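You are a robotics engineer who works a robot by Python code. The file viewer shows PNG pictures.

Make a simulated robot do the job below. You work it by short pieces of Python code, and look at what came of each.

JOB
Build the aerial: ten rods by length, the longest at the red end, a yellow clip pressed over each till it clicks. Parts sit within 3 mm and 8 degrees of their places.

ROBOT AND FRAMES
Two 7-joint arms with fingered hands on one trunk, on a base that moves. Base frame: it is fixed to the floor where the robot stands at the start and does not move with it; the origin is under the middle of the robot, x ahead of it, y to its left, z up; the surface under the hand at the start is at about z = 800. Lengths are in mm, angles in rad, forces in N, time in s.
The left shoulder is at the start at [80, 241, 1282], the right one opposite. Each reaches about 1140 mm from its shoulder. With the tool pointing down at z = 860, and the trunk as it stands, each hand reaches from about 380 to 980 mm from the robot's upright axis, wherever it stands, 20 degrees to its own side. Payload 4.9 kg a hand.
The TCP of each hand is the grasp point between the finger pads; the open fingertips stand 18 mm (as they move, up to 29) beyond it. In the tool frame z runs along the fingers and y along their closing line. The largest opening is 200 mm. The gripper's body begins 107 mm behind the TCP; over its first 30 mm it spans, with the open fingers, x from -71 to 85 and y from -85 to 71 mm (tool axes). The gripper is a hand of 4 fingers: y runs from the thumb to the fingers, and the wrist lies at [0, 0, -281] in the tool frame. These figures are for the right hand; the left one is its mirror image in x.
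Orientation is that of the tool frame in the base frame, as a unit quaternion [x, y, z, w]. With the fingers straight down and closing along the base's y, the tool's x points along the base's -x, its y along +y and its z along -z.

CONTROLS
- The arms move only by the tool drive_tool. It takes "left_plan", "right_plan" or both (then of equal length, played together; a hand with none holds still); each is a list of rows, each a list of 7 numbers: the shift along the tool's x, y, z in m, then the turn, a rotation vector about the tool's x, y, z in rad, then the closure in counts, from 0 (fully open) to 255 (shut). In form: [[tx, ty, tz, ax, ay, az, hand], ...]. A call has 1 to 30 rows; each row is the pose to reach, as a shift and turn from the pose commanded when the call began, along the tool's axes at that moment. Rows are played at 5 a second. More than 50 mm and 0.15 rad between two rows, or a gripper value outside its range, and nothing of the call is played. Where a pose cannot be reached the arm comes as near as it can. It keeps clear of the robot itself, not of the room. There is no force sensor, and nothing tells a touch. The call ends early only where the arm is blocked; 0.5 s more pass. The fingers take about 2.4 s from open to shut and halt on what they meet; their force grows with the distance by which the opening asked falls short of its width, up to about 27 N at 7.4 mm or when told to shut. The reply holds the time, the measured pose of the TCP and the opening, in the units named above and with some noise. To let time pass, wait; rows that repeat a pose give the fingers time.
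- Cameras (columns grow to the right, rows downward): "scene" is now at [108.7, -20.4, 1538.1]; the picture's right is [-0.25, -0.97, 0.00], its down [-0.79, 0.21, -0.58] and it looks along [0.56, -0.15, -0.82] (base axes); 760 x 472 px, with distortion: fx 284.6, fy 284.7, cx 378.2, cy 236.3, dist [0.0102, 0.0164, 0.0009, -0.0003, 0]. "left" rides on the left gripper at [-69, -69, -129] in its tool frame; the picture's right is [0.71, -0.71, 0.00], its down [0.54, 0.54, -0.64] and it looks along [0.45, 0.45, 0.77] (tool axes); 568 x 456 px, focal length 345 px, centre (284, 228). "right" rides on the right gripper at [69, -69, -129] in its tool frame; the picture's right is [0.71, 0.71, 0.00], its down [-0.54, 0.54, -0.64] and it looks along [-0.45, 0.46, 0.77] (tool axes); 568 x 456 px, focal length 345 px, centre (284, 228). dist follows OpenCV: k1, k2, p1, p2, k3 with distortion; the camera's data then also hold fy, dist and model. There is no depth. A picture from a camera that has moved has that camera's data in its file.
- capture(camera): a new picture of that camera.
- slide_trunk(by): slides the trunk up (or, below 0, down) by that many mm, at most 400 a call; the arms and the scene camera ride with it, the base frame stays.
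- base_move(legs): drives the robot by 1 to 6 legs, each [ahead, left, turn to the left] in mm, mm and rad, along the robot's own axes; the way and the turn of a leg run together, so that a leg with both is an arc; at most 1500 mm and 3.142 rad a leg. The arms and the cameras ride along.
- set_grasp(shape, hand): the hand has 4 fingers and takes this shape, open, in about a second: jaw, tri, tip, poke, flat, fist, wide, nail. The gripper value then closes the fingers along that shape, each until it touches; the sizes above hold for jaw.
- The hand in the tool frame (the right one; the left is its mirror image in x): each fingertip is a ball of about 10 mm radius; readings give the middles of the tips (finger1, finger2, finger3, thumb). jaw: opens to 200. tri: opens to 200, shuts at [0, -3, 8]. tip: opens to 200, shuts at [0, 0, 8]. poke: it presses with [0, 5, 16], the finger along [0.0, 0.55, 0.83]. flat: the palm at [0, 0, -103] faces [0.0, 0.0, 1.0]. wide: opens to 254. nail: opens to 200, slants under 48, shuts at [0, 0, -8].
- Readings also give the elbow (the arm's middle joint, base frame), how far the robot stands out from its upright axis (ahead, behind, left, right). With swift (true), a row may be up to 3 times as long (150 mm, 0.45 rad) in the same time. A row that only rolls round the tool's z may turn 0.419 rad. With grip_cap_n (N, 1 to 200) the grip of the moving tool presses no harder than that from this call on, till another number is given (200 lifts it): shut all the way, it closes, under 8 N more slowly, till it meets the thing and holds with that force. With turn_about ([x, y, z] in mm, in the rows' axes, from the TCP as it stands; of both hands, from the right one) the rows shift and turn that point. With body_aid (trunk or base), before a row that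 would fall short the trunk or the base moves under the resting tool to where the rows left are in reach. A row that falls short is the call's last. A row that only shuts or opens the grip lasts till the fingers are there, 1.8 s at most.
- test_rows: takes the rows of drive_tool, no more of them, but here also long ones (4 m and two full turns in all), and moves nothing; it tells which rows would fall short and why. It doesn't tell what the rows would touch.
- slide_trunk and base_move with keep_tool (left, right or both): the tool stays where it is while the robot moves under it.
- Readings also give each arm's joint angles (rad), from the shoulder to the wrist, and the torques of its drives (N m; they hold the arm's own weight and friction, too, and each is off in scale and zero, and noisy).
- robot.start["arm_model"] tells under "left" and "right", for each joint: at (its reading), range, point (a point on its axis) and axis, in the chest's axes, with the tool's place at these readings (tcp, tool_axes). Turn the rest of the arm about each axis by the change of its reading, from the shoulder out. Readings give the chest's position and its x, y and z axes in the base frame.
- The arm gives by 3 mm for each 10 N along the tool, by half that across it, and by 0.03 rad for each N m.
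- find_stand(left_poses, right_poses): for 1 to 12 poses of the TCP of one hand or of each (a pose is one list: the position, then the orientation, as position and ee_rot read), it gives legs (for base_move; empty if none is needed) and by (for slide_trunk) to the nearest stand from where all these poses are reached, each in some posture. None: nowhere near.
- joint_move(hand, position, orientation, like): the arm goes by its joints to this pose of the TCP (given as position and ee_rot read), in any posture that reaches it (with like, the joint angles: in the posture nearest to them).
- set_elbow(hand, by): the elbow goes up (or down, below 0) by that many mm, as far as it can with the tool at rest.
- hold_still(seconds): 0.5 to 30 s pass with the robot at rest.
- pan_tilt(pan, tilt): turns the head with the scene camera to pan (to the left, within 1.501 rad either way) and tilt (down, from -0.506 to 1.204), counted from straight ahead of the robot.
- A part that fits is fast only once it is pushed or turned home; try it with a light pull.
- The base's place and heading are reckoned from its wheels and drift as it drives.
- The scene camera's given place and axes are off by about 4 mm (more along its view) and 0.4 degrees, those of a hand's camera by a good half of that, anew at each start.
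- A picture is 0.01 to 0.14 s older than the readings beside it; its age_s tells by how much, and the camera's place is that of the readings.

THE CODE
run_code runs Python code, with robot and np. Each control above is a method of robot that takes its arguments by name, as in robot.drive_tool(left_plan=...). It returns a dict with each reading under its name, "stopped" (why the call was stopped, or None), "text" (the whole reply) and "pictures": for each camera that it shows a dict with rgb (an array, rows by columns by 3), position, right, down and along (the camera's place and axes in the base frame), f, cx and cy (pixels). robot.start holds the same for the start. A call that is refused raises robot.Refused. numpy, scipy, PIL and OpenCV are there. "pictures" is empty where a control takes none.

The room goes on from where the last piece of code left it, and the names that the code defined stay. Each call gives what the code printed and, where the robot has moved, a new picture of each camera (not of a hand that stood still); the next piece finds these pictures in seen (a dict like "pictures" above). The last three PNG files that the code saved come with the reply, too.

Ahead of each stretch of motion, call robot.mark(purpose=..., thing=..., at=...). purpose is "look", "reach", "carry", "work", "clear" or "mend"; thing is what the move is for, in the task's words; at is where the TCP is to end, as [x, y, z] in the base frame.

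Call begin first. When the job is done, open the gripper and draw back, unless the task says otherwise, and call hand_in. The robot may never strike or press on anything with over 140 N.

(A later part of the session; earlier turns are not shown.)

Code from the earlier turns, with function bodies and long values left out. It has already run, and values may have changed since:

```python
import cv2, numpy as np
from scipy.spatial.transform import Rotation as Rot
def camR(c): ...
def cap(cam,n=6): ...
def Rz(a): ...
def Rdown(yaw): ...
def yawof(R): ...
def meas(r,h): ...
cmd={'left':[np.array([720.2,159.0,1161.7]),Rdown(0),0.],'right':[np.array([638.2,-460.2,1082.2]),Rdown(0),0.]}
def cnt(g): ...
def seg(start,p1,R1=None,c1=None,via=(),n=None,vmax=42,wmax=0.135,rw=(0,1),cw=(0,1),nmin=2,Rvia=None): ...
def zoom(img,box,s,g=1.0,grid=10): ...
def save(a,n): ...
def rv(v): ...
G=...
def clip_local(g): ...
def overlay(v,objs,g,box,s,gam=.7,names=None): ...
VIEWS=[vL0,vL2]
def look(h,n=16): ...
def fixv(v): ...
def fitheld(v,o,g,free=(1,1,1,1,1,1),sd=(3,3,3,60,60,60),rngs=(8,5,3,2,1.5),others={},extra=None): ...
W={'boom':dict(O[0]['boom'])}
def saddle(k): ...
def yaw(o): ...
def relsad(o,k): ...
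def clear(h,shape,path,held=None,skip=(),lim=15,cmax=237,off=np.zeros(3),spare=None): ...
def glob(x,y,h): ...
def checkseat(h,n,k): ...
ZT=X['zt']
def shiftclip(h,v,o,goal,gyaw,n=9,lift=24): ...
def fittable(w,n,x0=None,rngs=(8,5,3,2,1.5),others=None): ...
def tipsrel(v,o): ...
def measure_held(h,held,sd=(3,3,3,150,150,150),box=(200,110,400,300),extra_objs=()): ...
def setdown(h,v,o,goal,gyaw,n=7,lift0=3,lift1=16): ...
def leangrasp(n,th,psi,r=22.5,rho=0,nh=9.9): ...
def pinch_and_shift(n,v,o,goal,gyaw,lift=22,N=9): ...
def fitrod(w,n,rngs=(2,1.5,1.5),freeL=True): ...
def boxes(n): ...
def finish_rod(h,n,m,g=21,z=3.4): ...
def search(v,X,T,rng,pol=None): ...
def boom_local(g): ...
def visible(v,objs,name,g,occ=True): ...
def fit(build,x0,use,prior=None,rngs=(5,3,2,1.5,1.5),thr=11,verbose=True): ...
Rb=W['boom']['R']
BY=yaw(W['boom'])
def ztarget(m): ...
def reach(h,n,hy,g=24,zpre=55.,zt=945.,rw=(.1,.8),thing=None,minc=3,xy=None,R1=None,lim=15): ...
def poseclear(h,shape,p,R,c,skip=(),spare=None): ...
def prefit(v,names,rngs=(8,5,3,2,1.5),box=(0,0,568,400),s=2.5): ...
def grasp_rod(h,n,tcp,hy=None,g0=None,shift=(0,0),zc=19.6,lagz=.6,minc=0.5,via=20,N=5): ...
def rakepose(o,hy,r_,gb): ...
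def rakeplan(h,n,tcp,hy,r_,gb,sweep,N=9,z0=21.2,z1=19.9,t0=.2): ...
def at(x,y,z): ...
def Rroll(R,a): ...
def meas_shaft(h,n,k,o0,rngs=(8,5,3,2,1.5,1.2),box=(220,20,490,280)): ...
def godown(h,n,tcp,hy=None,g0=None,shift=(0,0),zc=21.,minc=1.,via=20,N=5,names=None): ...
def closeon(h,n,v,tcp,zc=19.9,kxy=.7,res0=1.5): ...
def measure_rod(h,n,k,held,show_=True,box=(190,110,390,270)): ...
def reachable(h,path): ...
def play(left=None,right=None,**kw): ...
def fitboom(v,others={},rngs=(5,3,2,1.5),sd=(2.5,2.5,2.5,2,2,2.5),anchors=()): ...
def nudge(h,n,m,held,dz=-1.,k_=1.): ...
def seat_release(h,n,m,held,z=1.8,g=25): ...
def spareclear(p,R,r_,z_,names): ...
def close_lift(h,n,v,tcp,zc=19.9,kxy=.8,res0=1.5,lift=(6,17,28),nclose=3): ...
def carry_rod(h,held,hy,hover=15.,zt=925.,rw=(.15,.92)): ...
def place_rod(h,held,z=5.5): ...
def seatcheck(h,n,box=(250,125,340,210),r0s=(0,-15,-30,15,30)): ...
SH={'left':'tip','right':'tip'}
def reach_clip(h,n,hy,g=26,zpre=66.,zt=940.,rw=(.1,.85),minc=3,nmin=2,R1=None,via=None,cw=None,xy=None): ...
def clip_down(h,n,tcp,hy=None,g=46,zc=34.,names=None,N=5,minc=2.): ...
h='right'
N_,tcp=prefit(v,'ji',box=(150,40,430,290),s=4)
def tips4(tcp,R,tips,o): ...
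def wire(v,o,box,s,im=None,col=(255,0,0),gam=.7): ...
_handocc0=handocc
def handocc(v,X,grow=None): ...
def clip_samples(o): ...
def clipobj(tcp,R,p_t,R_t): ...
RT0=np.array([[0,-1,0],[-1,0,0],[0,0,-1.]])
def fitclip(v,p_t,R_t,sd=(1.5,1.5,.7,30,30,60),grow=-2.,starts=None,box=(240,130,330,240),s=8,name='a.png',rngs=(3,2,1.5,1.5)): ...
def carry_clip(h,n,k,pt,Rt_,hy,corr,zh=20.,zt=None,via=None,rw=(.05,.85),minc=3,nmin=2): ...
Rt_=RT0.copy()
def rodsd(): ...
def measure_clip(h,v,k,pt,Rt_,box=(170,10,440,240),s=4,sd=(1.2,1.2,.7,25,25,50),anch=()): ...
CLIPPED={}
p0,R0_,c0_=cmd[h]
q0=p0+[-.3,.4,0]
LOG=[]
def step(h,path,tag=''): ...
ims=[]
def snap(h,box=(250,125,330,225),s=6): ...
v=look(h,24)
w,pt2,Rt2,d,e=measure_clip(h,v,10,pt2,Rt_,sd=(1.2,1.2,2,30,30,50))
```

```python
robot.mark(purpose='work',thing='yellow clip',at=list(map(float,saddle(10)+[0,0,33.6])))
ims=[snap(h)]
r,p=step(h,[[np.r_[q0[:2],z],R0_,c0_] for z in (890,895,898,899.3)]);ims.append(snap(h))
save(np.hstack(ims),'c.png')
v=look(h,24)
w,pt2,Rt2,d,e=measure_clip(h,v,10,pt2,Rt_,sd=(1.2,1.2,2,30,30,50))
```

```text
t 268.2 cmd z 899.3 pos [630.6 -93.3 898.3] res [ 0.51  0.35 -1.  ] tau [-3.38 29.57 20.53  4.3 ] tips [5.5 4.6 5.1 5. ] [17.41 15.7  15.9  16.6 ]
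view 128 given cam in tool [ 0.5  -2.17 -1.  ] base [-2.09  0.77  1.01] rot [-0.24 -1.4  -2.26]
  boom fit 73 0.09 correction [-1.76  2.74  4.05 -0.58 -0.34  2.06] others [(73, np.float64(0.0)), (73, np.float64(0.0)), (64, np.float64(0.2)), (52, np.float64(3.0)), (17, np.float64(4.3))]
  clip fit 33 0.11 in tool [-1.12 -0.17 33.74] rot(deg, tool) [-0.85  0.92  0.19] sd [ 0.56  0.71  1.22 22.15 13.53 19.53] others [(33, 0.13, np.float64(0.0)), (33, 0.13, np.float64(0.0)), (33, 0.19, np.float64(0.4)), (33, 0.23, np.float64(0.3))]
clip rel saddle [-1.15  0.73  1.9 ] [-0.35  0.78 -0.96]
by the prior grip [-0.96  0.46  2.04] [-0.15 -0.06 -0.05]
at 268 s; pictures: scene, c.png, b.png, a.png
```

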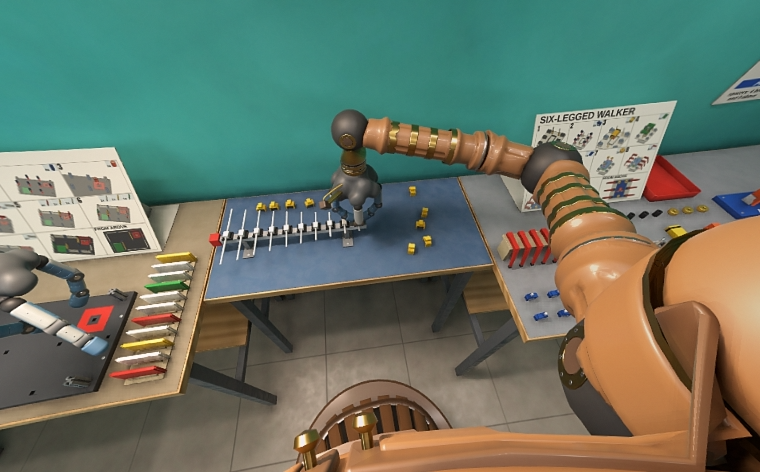

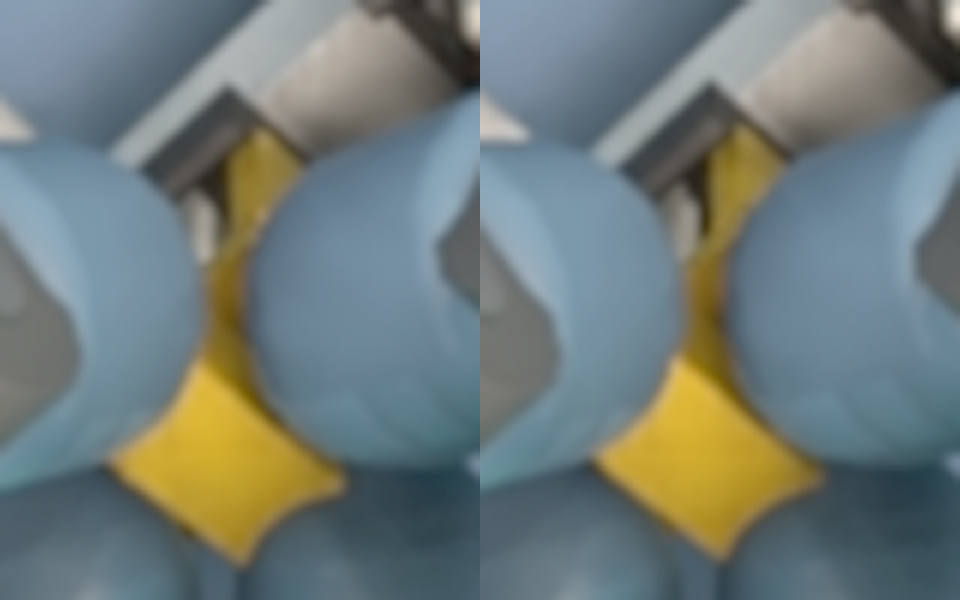

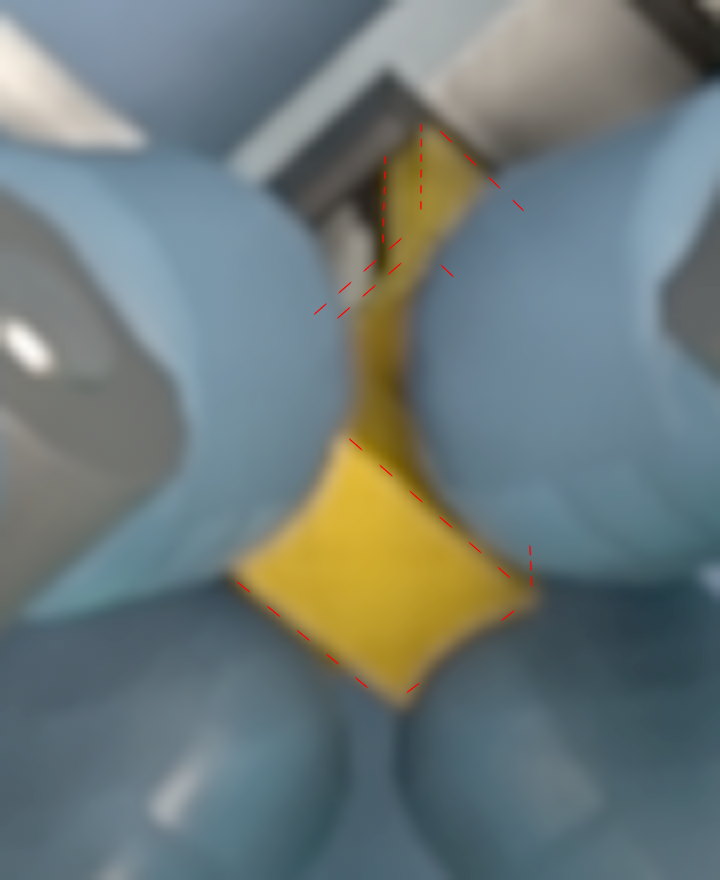

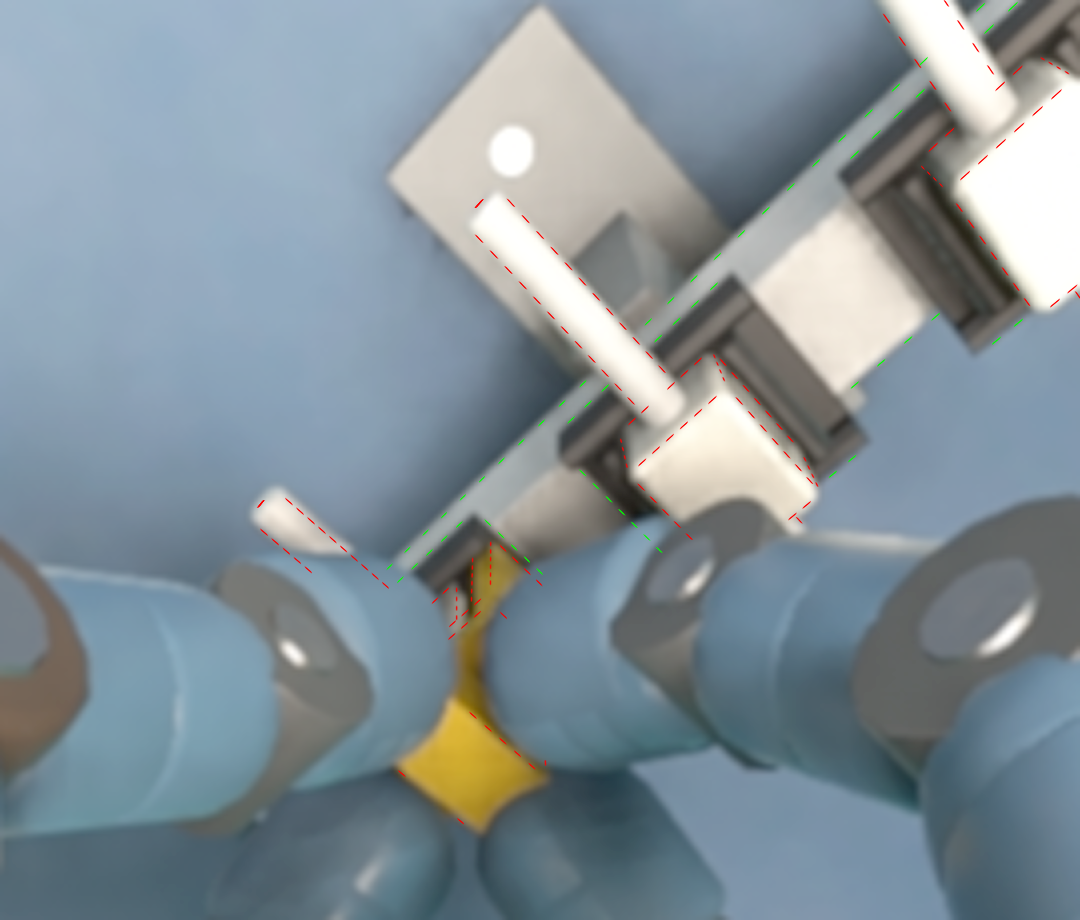

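```python
W['j']=dict(W['j'],p=saddle(10),R=Rb.copy());CLIPPED[10]='j'
W['i']=N_['i']
def letgo(h,g=34,dz=-1.3,up=10.):
    p0,R0_,c0_=cmd[h]
    robot.mark(purpose='clear',thing='yellow clip',at=list(map(float,p0+[0,0,up])))
    play(**{h:[[p0+[0,0,dz],R0_,c0_],[p0+[0,0,dz],R0_,cnt(g)]]},grip_cap_n=200)
letgo(h,g=40)
v=look(h,24)
w=fitboom(v,others=dict(rodsd(),j=W['j']))
o=fitheld(w,W['j'],G,rngs=(3,2,1.5),others=dict(rodsd(),boom=W['boom']));print(relsad(o,10),fit.sd)
save(overlay(w,dict(rodsd(),boom=W['boom'],o=o),G,(200,60,400,260),5),'a.png')
```

```text
right t 269.9 stop None pos [629.9 -93.3 898.4] res [-0.19  0.35  0.4 ] rot res(mrad) [ 2.82 -0.17 -2.91] gap 40.9 cnt 204.0
  tips [[28.6, -0.7, 8.4], [0.7, 29.5, 8.2], [-29.4, 0.3, 8.4], [-0.3, -30.0, 8.0]] q [0.653, 1.258, -1.546, 1.883, 1.278, -1.682, 1.333] tau [-3.4, 26.65, 16.74, 2.19, 0.03, -0.35, 0.03] chest [4.5, 1.8, 1281.5]
view 129 given cam in tool [-0.23 -0.57 -2.19] base [-0.59 -0.16  2.19] rot [-2.24 -2.04  0.62]
  boom fit 68 0.08 correction [-0.65  1.87  5.01 -0.73 -0.33  2.27] others [(68, np.float64(0.0)), (68, np.float64(0.0)), (64, np.float64(5.3)), (52, np.float64(0.6)), (46, np.float64(2.6))]
  fit: [(0, 'o', 83, 0.16)]
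(array([ 0.04, -0.08,  1.17]), array([ 0.66, -0.31, -0.42])) [ 0.58  0.6   1.16 10.63  9.98  8.91]
at 270 s; pictures: scene, right, a.png
```

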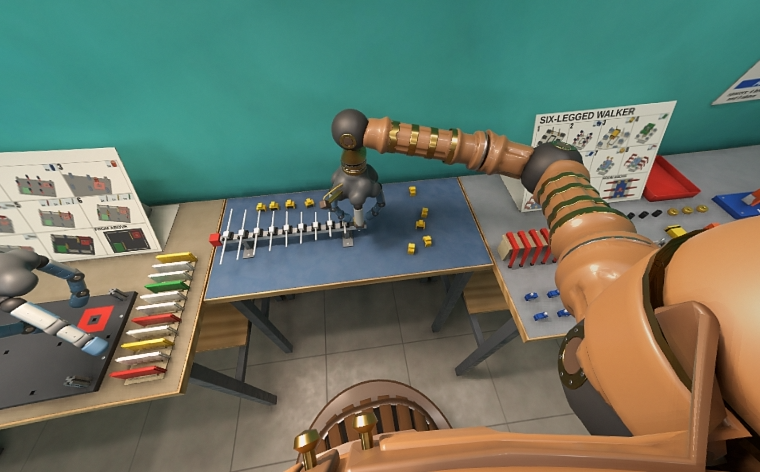

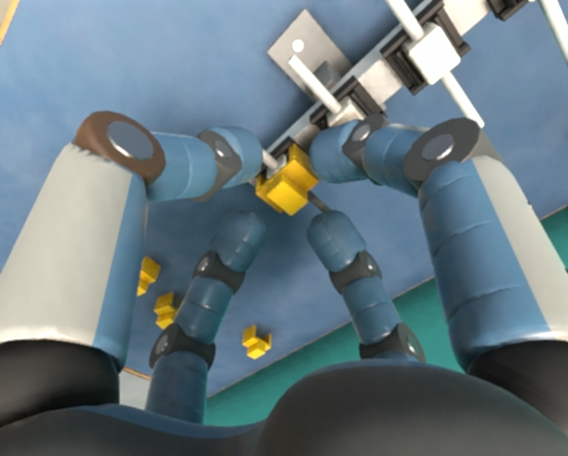

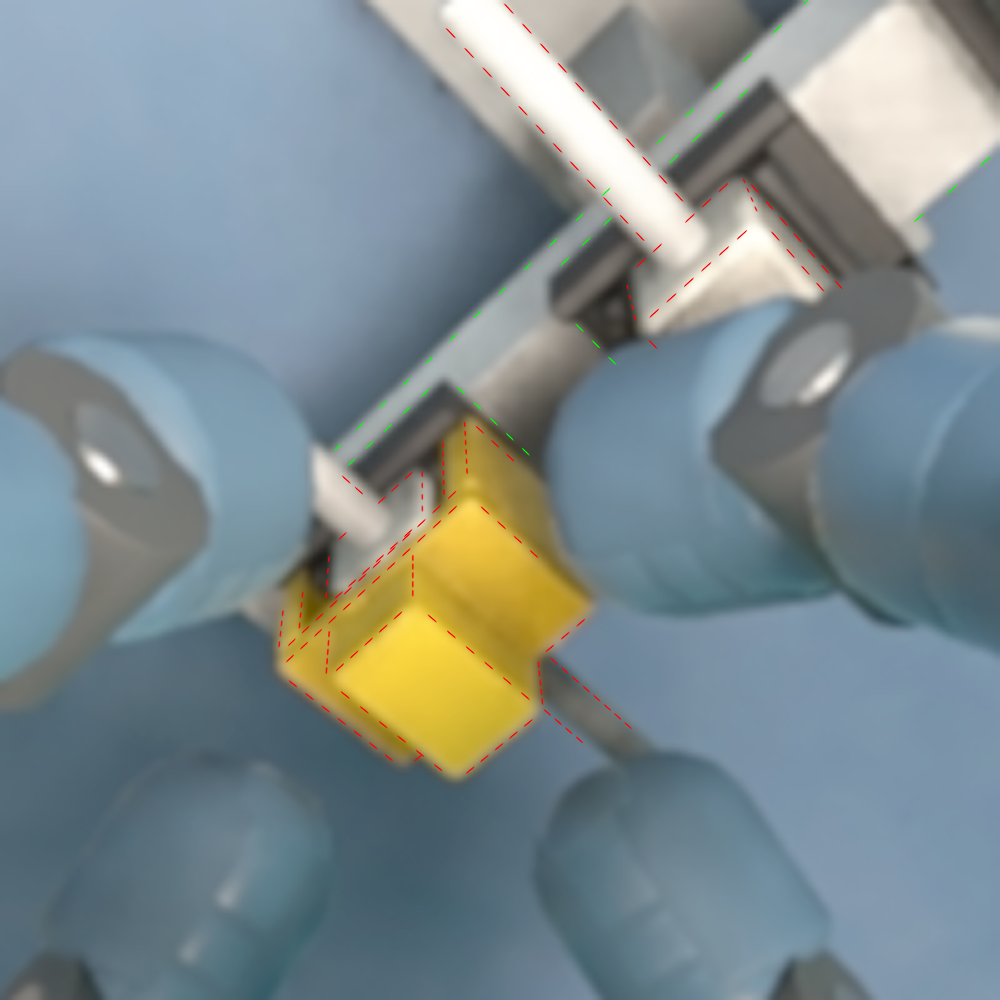

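```python
SEATZ=1.0
W['j']=dict(W['j'],p=saddle(10)+[0,0,SEATZ])
n='i';hy=yaw(W[n])+90;print(hy)
v=reach_clip(h,n,hy,g=46,zpre=60,zt=935)
N_,tcp=prefit(v,'ihg',box=(60,0,460,330),s=3);W.update(N_)
print('dz',tcp-v['tcp'][0],'clip in tool',v['tcp'][1].T@(W[n]['p']-tcp),'yaw',(yaw(W[n])-yawof(v['tcp'][1])+45)%90-45)
```

```text
-24.661871595774414
right rows 16 clearance {'boom': (8.4, 0, (29, 0, 7)), 'F': (5.0, 0, (0, 29, 7)), 'H': (2.3, 0, (29, 0, 7)), 'j': (6.1, 0, (29, 0, 7))}
not run
Traceback (most recent call last):
  File "code79", line 2, in prefit
    (V_,O_,g_),x_=BA([(v,{n:W[n] for n in names})],he_hands=(),rngs=rngs)
                  ~~^^^^^^^^^^^^^^^^^^^^^^^^^^^^^^^^^^^^^^^^^^^^^^^^^^^^^
  File "code25", line 24, in BA
    x=fit(build,P.x,[(i,n) for i,(v_,d) in enumerate(items) for n in d],P.prior,rngs=rngs);P.report(x)
  File "code69", line 36, in fit
    V,O,g=build(x[:nx]);M=[]
          ~~~~~^^^^^^^^
  File "code25", line 21, in build
    e=P.get(x,'v%d'%i);Rt=v_['tcp'][1];he=P.get(x,'he'+v_['hand']) if v_['hand'] in he_hands else HE[v_['hand']]
                          ~~^^^^^^^
TypeError: 'NoneType' object is not subscriptable
at 270 s; pictures: none, as the robot has not moved
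```

```python
def goclip(h,n,hy=None,g=46,zpre=58.,zt=930.,corr=np.array([0,0,4.]),names=None,minc=2.5,rw=(.12,.85),nmin=2,R1=None,via=None,cw=(.08,.3),dxy=np.zeros(2)):
    p0,R0_,c=cmd[h];hy=yaw(W[n])+90 if hy is None else hy
    tgt=W[n]['p']+[*dxy,zpre-3];dv=(tgt-p0)*[1,1,0]
    if via is None:via=[np.r_[p0[:2],zt-5],np.r_[(p0+dv*.2)[:2],zt+12],np.r_[(tgt-dv*.15)[:2],zt],np.r_[tgt[:2],zt-25]]
    path=seg(cmd[h],tgt,Rdown(hy) if R1 is None else R1,cnt(g),via=via,rw=rw,cw=cw,vmax=44,wmax=.14,nmin=nmin)
    if clear(h,SH[h],path,off=-corr)<minc:raise RuntimeError('not run')
    robot.mark(purpose='reach',thing='yellow clip',at=list(map(float,W[n]['p']+[0,0,33.])))
    play(**{h:path},grip_cap_n=200);v=look(h,24)
    N_,tcp=prefit(v,names or n,box=(60,0,460,330),s=3);W.update(N_)
    print('dz',tcp-v['tcp'][0],'clip in tool',v['tcp'][1].T@(W[n]['p']-tcp),'yaw',(yaw(W[n])-yawof(v['tcp'][1])+45)%90-45)
    return v,tcp
v,tcp=goclip(h,'i',names='ihg')
```

```text
right rows 16 clearance {'boom': (12.3, 0, (29, 0, 7)), 'F': (9.0, 0, (0, 29, 7)), 'H': (5.8, 0, (29, 0, 7)), 'j': (8.2, 0, (29, 0, 7))}
right t 273.4 stop None pos [ 536.1 -231.5  856. ] res [-0.11  0.09  0.07] rot res(mrad) [ 4.76  3.05 -5.17] gap 47.0 cnt 196.4
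  tips [[31.7, -0.2, 7.4], [0.4, 32.6, 8.2], [-33.2, 0.4, 8.1], [-0.4, -32.2, 8.1]] q [1.049, 1.319, -1.782, 2.169, 1.248, -1.538, 0.014] tau [-2.79, 23.5, 15.72, 3.33, -0.11, -0.32, 0.11] chest [3.7, 1.3, 1281.7]
view 130 given cam in tool [ 1.44 -0.05 -1.58] base [-1.32  0.56  1.58] rot [ 2.45 -0.14  2.27]
  fit: [(0, 'i', 76, 0.17), (0, 'h', 5, 0.03), (0, 'g', 81, 0.2)]
   zt [798.74] +- [1.09]
   i592 [ 535.65 -232.82 -114.42] +- [0.73 0.6  0.47]
   h124 [ 548.84 -288.78  -93.12] +- [0.9  1.48 5.99]
   g240 [ 612.1  -290.11  -19.42] +- [1.13 0.63 0.67]
   v0 [-0.   -0.01  0.06  0.4   0.06 -0.01] +- [0.5  0.5  0.49 1.47 1.46 1.5 ]
i shift [-0.55 -1.24] 0.2 local [ -76.22 -529.01] -107.5
h shift [1.06 2.  ] -1.5 local [ -56.36 -582.96] -86.2
g shift [1.11 1.39] -0.7 local [   6.6  -576.62] -12.5
dz [0.   0.   2.19] clip in tool [-0.43 -1.56 57.25] yaw 0.5415811405316759
at 273 s; pictures: scene, right, a.png
```

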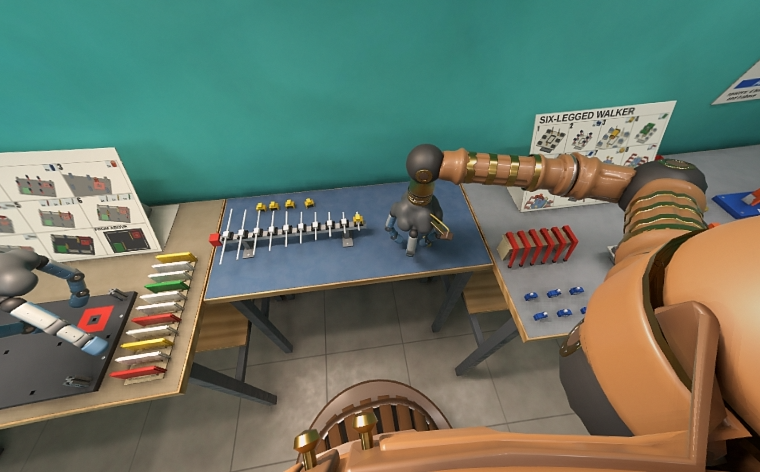

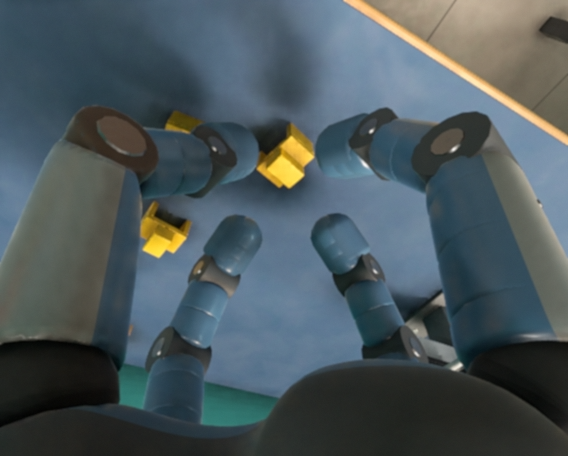

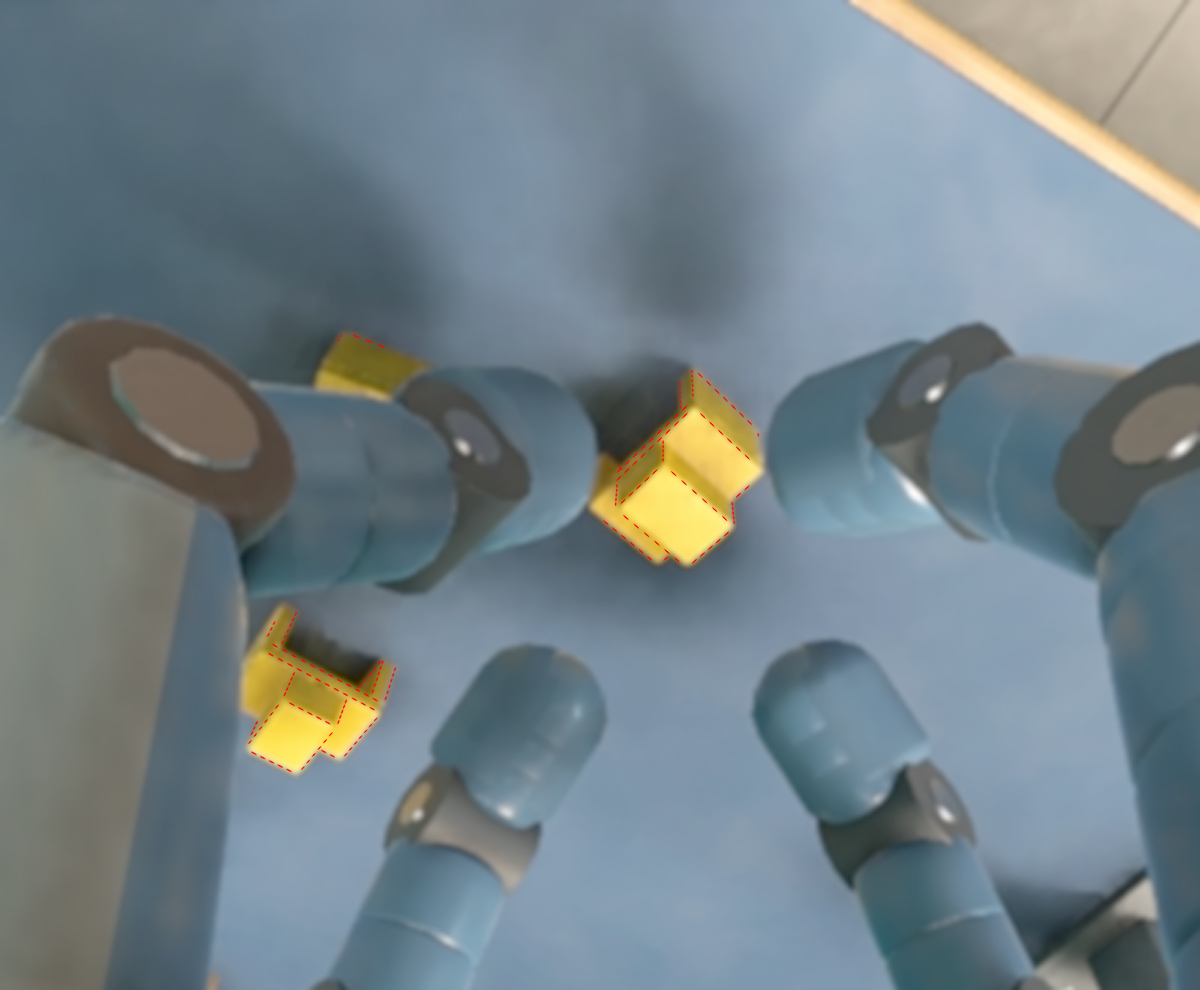

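```python
W['h']=dict(W['h'],p=np.r_[glob(-57,-585,0)[:2],ZT],R=Rz(BY-85))
CEN={'right':np.array([-.9,.8]),'left':np.array([0.,0.])}
def downclip(h,n,v,tcp,zc=32.8,g=42,N=5,names=None,minc=1.5,Rt=None):
    p0,R0_,c=cmd[h];Rm=v['tcp'][1];ct=Rm.T@(W[n]['p']-tcp);dy=(yaw(W[n])-yawof(Rm)+45)%90-45
    s=R0_@(ct-[*CEN[h],zc]);goal=p0+s
    path=seg(cmd[h],goal,Rz(dy)@R0_,cnt(g),via=[goal-R0_[:,2]*(ct[2]-zc)*.7],n=N,rw=(0,.6),cw=(0,.3) if cnt(g)<c else (.3,1))
    if clear(h,SH[h],path,off=p0-tcp)<minc:raise RuntimeError('not run')
    robot.mark(purpose='reach',thing='yellow clip',at=list(map(float,W[n]['p']+[0,0,zc])))
    play(**{h:path},grip_cap_n=200);v2=look(h,24)
    N_,tcp2=prefit(v2,names or n,box=(150,40,430,290),s=4);W.update(N_)
    print('dz',tcp2-v2['tcp'][0],'clip in tool',v2['tcp'][1].T@(W[n]['p']-tcp2),'yaw',(yaw(W[n])-yawof(v2['tcp'][1])+45)%90-45,'height by the first dz',v2['tcp'][0][2]+(tcp-v['tcp'][0])[2]-ZT)
    return v2,tcp2
v,tcp=downclip(h,'i',v,tcp,names='ig')
```

```text
right rows 5 clearance {'i': (8.2, 4, (-30, 0, 7)), 'h': (14.2, 4, (0, -34, 3)), 'table': (14.8, 4, (30, 0, 7))}
right t 274.8 stop None pos [ 534.2 -234.   831.9] res [-0.59 -0.46  0.43] rot res(mrad) [ 7.12  4.62 -6.38] gap 41.9 cnt 201.5
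  tips [[27.6, 0.0, 6.9], [-0.2, 27.3, 7.2], [-28.0, -0.5, 7.3], [0.0, -29.2, 7.2]] q [1.056, 1.293, -1.822, 2.152, 1.206, -1.517, -0.007] tau [-2.43, 23.76, 16.01, 3.29, -0.17, -0.33, 0.09] chest [3.6, 1.3, 1281.7]
view 131 given cam in tool [ 1.41 -0.29 -0.22] base [-1.4   0.32  0.23] rot [ 0.19 -0.12  1.91]
  fit: [(0, 'i', 83, 0.2), (0, 'g', 54, 0.15)]
   zt [799.98] +- [1.08]
   i387 [ 534.49 -233.52 -114.22] +- [0.79 0.6  0.46]
   g760 [ 609.73 -290.7   -18.48] +- [1.25 0.62 0.88]
   v0 [0.01 0.   0.03 0.13 0.02 0.  ] +- [0.5  0.5  0.49 1.47 1.46 1.5 ]
i shift [-1.17 -0.7 ] 0.2 local [ -77.3  -529.84] -107.3
g shift [-2.37 -0.59] 0.9 local [   4.31 -577.49] -11.5
dz [0.   0.   0.95] clip in tool [-0.29  0.41 31.92] yaw 0.27155965308807595 height by the first dz 33.158959574707296
at 275 s; pictures: scene, right, a.png
```

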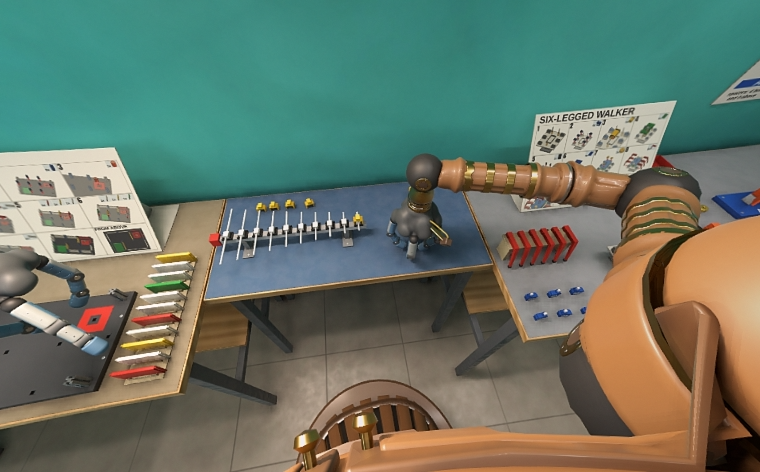

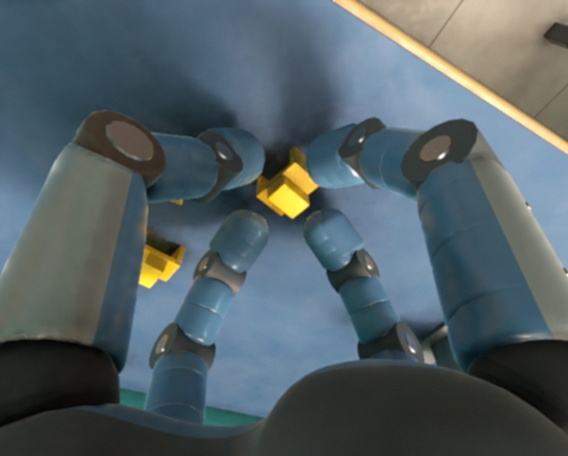

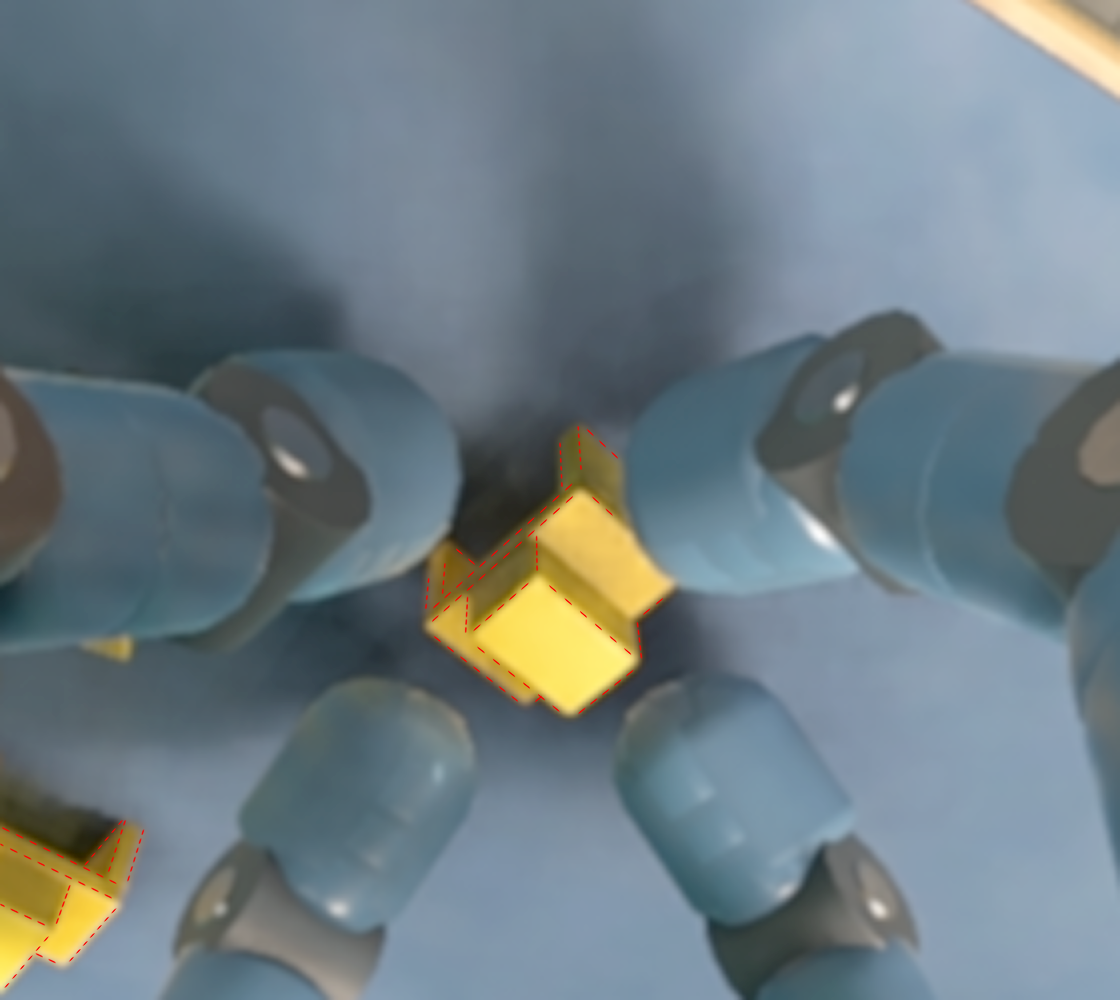

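```python
def closeclip(h,n,pt0,s=np.zeros(3),cap_=14,box=(240,130,330,240)):
    p0,R0_,c=cmd[h];p1=p0+R0_@s
    robot.mark(purpose='reach',thing='yellow clip',at=list(map(float,W[n]['p']+[0,0,33])))
    play(**{h:[[p1,R0_,cnt(28)],[p1,R0_,cnt(14)]]},grip_cap_n=cap_);v=look(h,24)
    pt,Rt=fitclip(v,pt0,RT0,sd=(1.2,1.2,.7,20,20,50),box=box);return v,pt,Rt
v,pt,Rt2=closeclip(h,'i',np.array([-.9,.6,32.8]),s=np.array([.2,0,.3]))
```

```text
right t 276.4 stop None pos [ 535.  -233.1  832.7] res [0.39 0.35 1.53] rot res(mrad) [ 3.21  5.45 -4.  ] gap 30.0 cnt 237.1
  tips [[15.8, 0.4, 4.1], [0.2, 14.1, 3.3], [-17.6, 1.0, 3.8], [0.0, -18.7, 5.9]] q [1.056, 1.293, -1.822, 2.152, 1.206, -1.517, -0.005] tau [-2.71, 23.12, 15.58, 2.51, -0.02, -0.4, 0.14] chest [3.5, 1.4, 1281.7]
view 132 given cam in tool [ 2.   -1.86 -0.41] base [-2.59 -0.87  0.42] rot [ 4.04 -0.35 -0.9 ]
  clip fit 36 0.2 in tool [-1.72  0.09 32.77] rot(deg, tool) [ 0.69 -0.01 -2.58] sd [ 0.38  0.48  0.64 13.53 11.3  16.52] others [(33, 0.18, np.float64(0.2)), (34, 0.21, np.float64(0.0)), (26, 0.22, np.float64(0.4)), (14, 0.32, np.float64(1.7))]
at 276 s; pictures: scene, right, a.png
```

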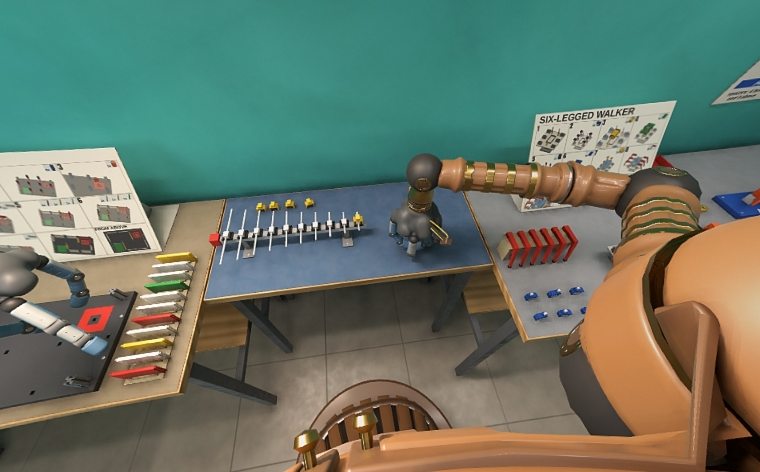

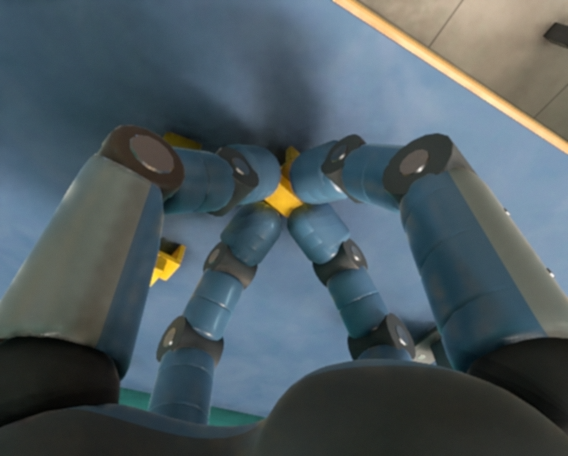

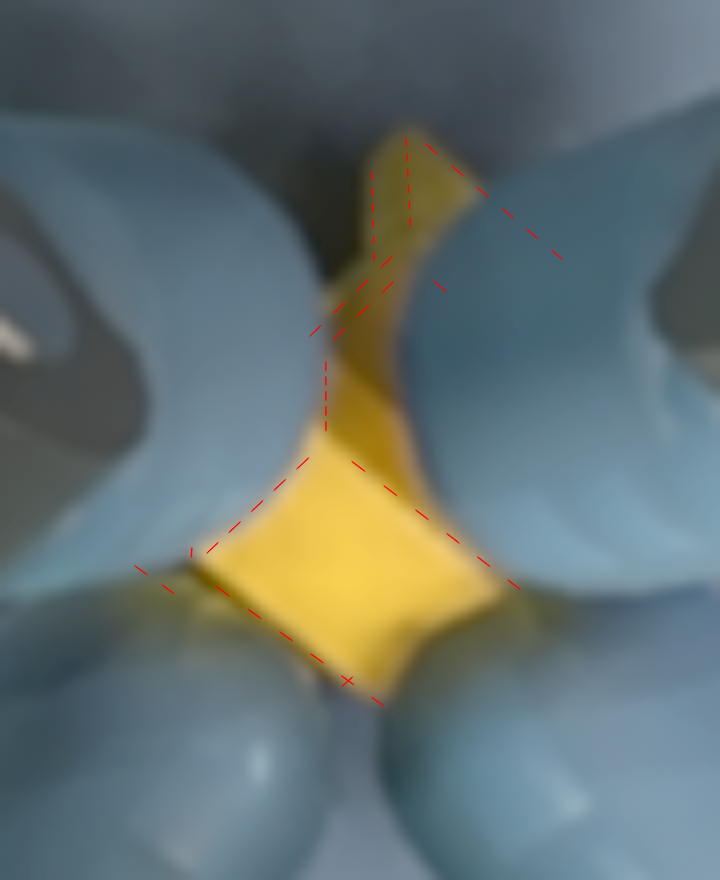

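```python
def liftclip(h,pt,zs=(4,10,18)):
    p0,R0_,c0_=cmd[h]
    robot.mark(purpose='carry',thing='yellow clip',at=list(map(float,p0+[0,0,zs[-1]])))
    play(**{h:[[p0+[0,0,z],R0_,c0_] for z in zs]});v=look(h,24)
    pt,Rt=fitclip(v,pt,RT0,sd=(1.5,1.5,1.2,50,50,60));return v,pt,Rt
v,pt,Rt2=liftclip(h,np.array([-1.7,.1,33.5]),zs=(3,7))
```

```text
right t 277.1 stop None pos [ 534.6 -233.4  838.1] res [-0.01  0.05 -0.07] rot res(mrad) [ 5.16  5.03 -4.  ] gap 29.9 cnt 237.1
  tips [[15.8, 0.4, 4.1], [0.2, 14.1, 3.3], [-17.6, 1.0, 3.8], [0.0, -18.7, 5.9]] q [1.056, 1.299, -1.812, 2.157, 1.215, -1.522, -0.003] tau [-3.64, 24.07, 16.1, 3.15, 0.14, -0.25, 0.04] chest [3.5, 1.4, 1281.6]
view 133 given cam in tool [ 1.77 -0.81 -1.81] base [-1.94 -0.02  1.82] rot [-0.26  0.17 -0.25]
  clip fit 35 0.16 in tool [-2.05 -0.02 33.42] rot(deg, tool) [ 1.3  -0.17 -2.4 ] sd [ 0.48  0.66  1.02 17.22 12.67 16.82] others [(35, 0.2, np.float64(0.2)), (35, 0.21, np.float64(0.6)), (29, 0.16, np.float64(0.5)), (30, 0.29, np.float64(0.7))]
at 277 s; pictures: scene, right, a.png
```

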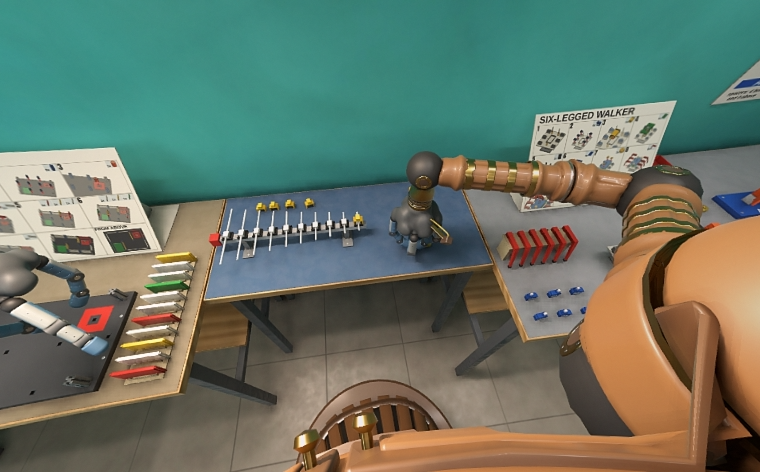

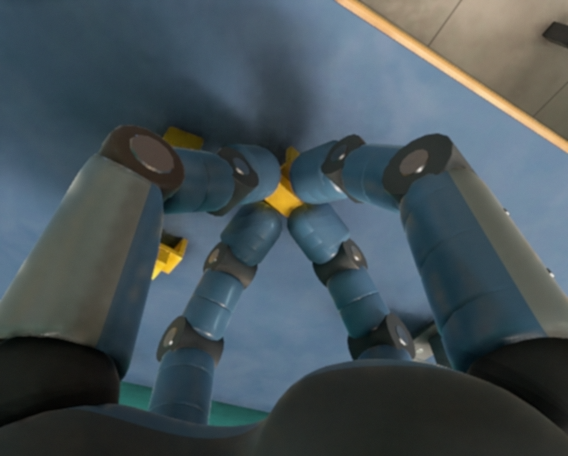

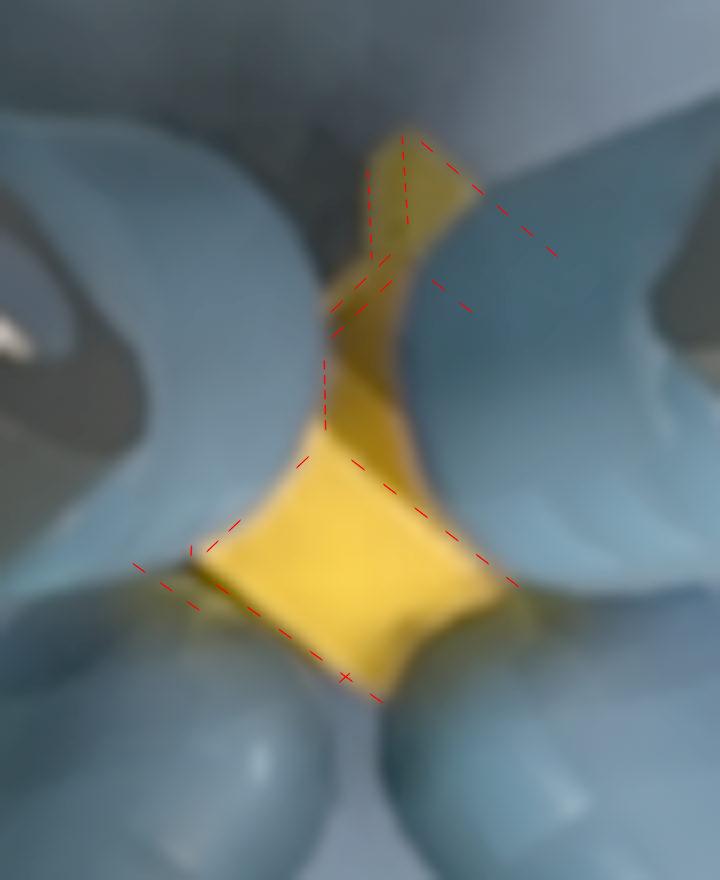

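```python
from scipy.ndimage import gaussian_filter,binary_erosion,binary_dilation
def rays(w,box,ss):
    x0,y0,x1,y1=box;u=(np.arange((x1-x0)*ss)+.5)/ss-.5+x0;vv=(np.arange((y1-y0)*ss)+.5)/ss-.5+y0;U,V_=np.meshgrid(u,vv)
    return (np.stack([(U-w['cx'])/w['f'],(V_-w['cy'])/w['f'],np.ones_like(U)],-1).reshape(-1,3)@camR(w).T),U.shape
def raybox(C,D,o,B):
    c=o['R'].T@(C-o['p']);d=D@o['R'];d=np.where(np.abs(d)<1e-9,1e-9,d);T=np.full(len(D),np.inf);F=np.full(len(D),-1)
    for i,b in enumerate(B):
        t0=(b[0]-c)/d;t1=(b[1]-c)/d;tn_=np.minimum(t0,t1);ax=tn_.argmax(1);tn_=tn_.max(1);tf=np.maximum(t0,t1).min(1)
        k=(tn_<tf)&(tn_<T)&(tn_>0);T[k]=tn_[k];F[k]=i*3+ax[k]
    return T,F
def clipfit2(v,p_t,R_t,sd=(1.5,1.5,.7,40,40,80),box=(250,135,325,232),grow=0.,ss=3,sig=.9,occ=None,name='b.png',s=8,w=None,quiet=False):
    w=fixv(v) if w is None else w;p,R=w['tcp'];C=w['position'];D,sh=rays(w,box,ss);B=clip_local(G)[1];x0,y0,x1,y1=box
    I=v['rgb'][y0:y1,x0:x1].astype(float);Y=(I[...,0]+I[...,1])/2-I[...,2];L=I[...,:2].mean(-1)
    ym=Y/(L+10)>.42;core=binary_erosion(ym,iterations=2)
    D1,sh1=rays(w,box,1);X=C+D1/np.linalg.norm(D1,axis=1)[:,None]*230
    mf=_handocc0(w,X,grow).reshape(sh1);near=binary_dilation(ym,iterations=6)
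    if occ is not None:mf=mf|occ(w,C,D1).reshape(sh1)
    Wt=((~mf)&near)|core;idx=np.nonzero(Wt.ravel())[0];uu,vv=[a.ravel()[idx]/20. for a in np.meshgrid(np.arange(sh1[1])-sh1[1]/2,np.arange(sh1[0])-sh1[0]/2)]
    gid=np.array([0,1,2,0,1,2,0,1,2,0,3,4]);yv=Y.ravel()[idx]
    def cov(x):
        o=clipobj(p,R,p_t+x[:3],rv(x[3:]/1e3)@R_t);T,F=raybox(C,D,o,B);F=np.where(F<0,5,gid[F]).reshape(sh)
        return [gaussian_filter((F==f).astype(np.float32).reshape(sh1[0],ss,sh1[1],ss).mean((1,3)),sig) for f in range(6)]
    def res(x,full=False):
        M=cov(x);A=np.stack([m.ravel()[idx]*t for m in M for t in (1,uu,vv)],1)
        lam=np.tile([.02,1.,1.],6);a0=np.r_[np.tile([95,0,0],5),[-20,0,0]];lam[0:15:3]=.3;lam[15]=.3
        a=a0+np.linalg.solve(A.T@A+np.diag(lam),A.T@(yv-A@a0));e=(A@a-yv)/14
        if full:return e,A@a
        return np.r_[np.sign(e)*np.sqrt(np.log1p(e*e))*1.0,x/np.array(sd),(a-a0)*np.sqrt(lam)/14]
    st=np.array([.25,.25,.4,15,15,15.]);out=[]
    for d in [(0,0,0),(1,0,40),(-1,0,-40),(0,1,0),(0,-1,0)]:
        x=np.array([d[0],d[1],0,0,0,d[2]],float)
        for it in range(9):
            r0=res(x);J=np.stack([(res(x+np.eye(6)[i]*st[i]/2)-res(x-np.eye(6)[i]*st[i]/2))/st[i] for i in range(6)],1)
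            dx=-np.linalg.solve(J.T@J,J.T@r0);a_=min((1.,2.,.4),key=lambda a:(res(x+a*dx)**2).sum());x=x+a_*dx
            if np.abs(dx/st).max()<.1:break
        out.append(((res(x)**2).sum(),x,np.sqrt(np.diag(np.linalg.inv(J.T@J)))))
        if len(out)==2 and np.abs((out[0][1]-out[1][1])/st).max()<1:break
    out.sort(key=lambda t:t[0]);c,x,sd_=out[0];pt=p_t+x[:3];Rt=rv(x[3:]/1e3)@R_t
    if not quiet:
        print('  clip fit2 n',len(idx),'cost',round(c,1),'in tool',pt,'rot(deg)',np.degrees(Rot.from_matrix(Rt@RT0.T).as_rotvec()),'sd',sd_,'others',[(round(a,1),np.round(np.abs((b-x)/st).max(),1)) for a,b,_ in out[1:]])
        im=wire(w,clipobj(p,R,pt,Rt),box,s);e=np.zeros(sh1[0]*sh1[1]);e[idx]=res(x,True)[0];E=np.where(Wt,128+40*e.reshape(sh1),0).clip(0,255).astype(np.uint8)
        save(np.hstack([im,cv2.resize(np.dstack([E]*3),None,fx=s,fy=s,interpolation=cv2.INTER_NEAREST)]),name)
    return pt,Rt
import time
t=time.time();pt,Rt2=clipfit2(v,np.array([-1.7,.1,33.5]),RT0,name='a.png');print(time.time()-t)
pt_,Rt_j=clipfit2(VIEWS[121],np.array([-1.4,.6,33.6]),RT0,name='b.png')
```

```text
  clip fit2 n 1104 cost 730.9 in tool [-2.3   0.82 35.  ] rot(deg) [-0.4   0.29 -2.72] sd [ 0.21  0.2   0.41  7.98  5.19 11.31] others [(np.float64(733.3), np.float64(1.3)), (np.float64(733.7), np.float64(1.6)), (np.float64(737.7), np.float64(1.5)), (np.float64(795.6), np.float64(4.8))]
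21.60973358154297
  clip fit2 n 1055 cost 598.2 in tool [-2.04  1.45 37.11] rot(deg) [1.03 2.22 1.04] sd [0.19 0.18 0.44 7.01 4.86 7.95] others [(np.float64(598.4), np.float64(1.2)), (np.float64(607.0), np.float64(1.0)), (np.float64(607.8), np.float64(1.3)), (np.float64(676.5), np.float64(9.4))]
at 277 s; pictures: a.png, b.png
```

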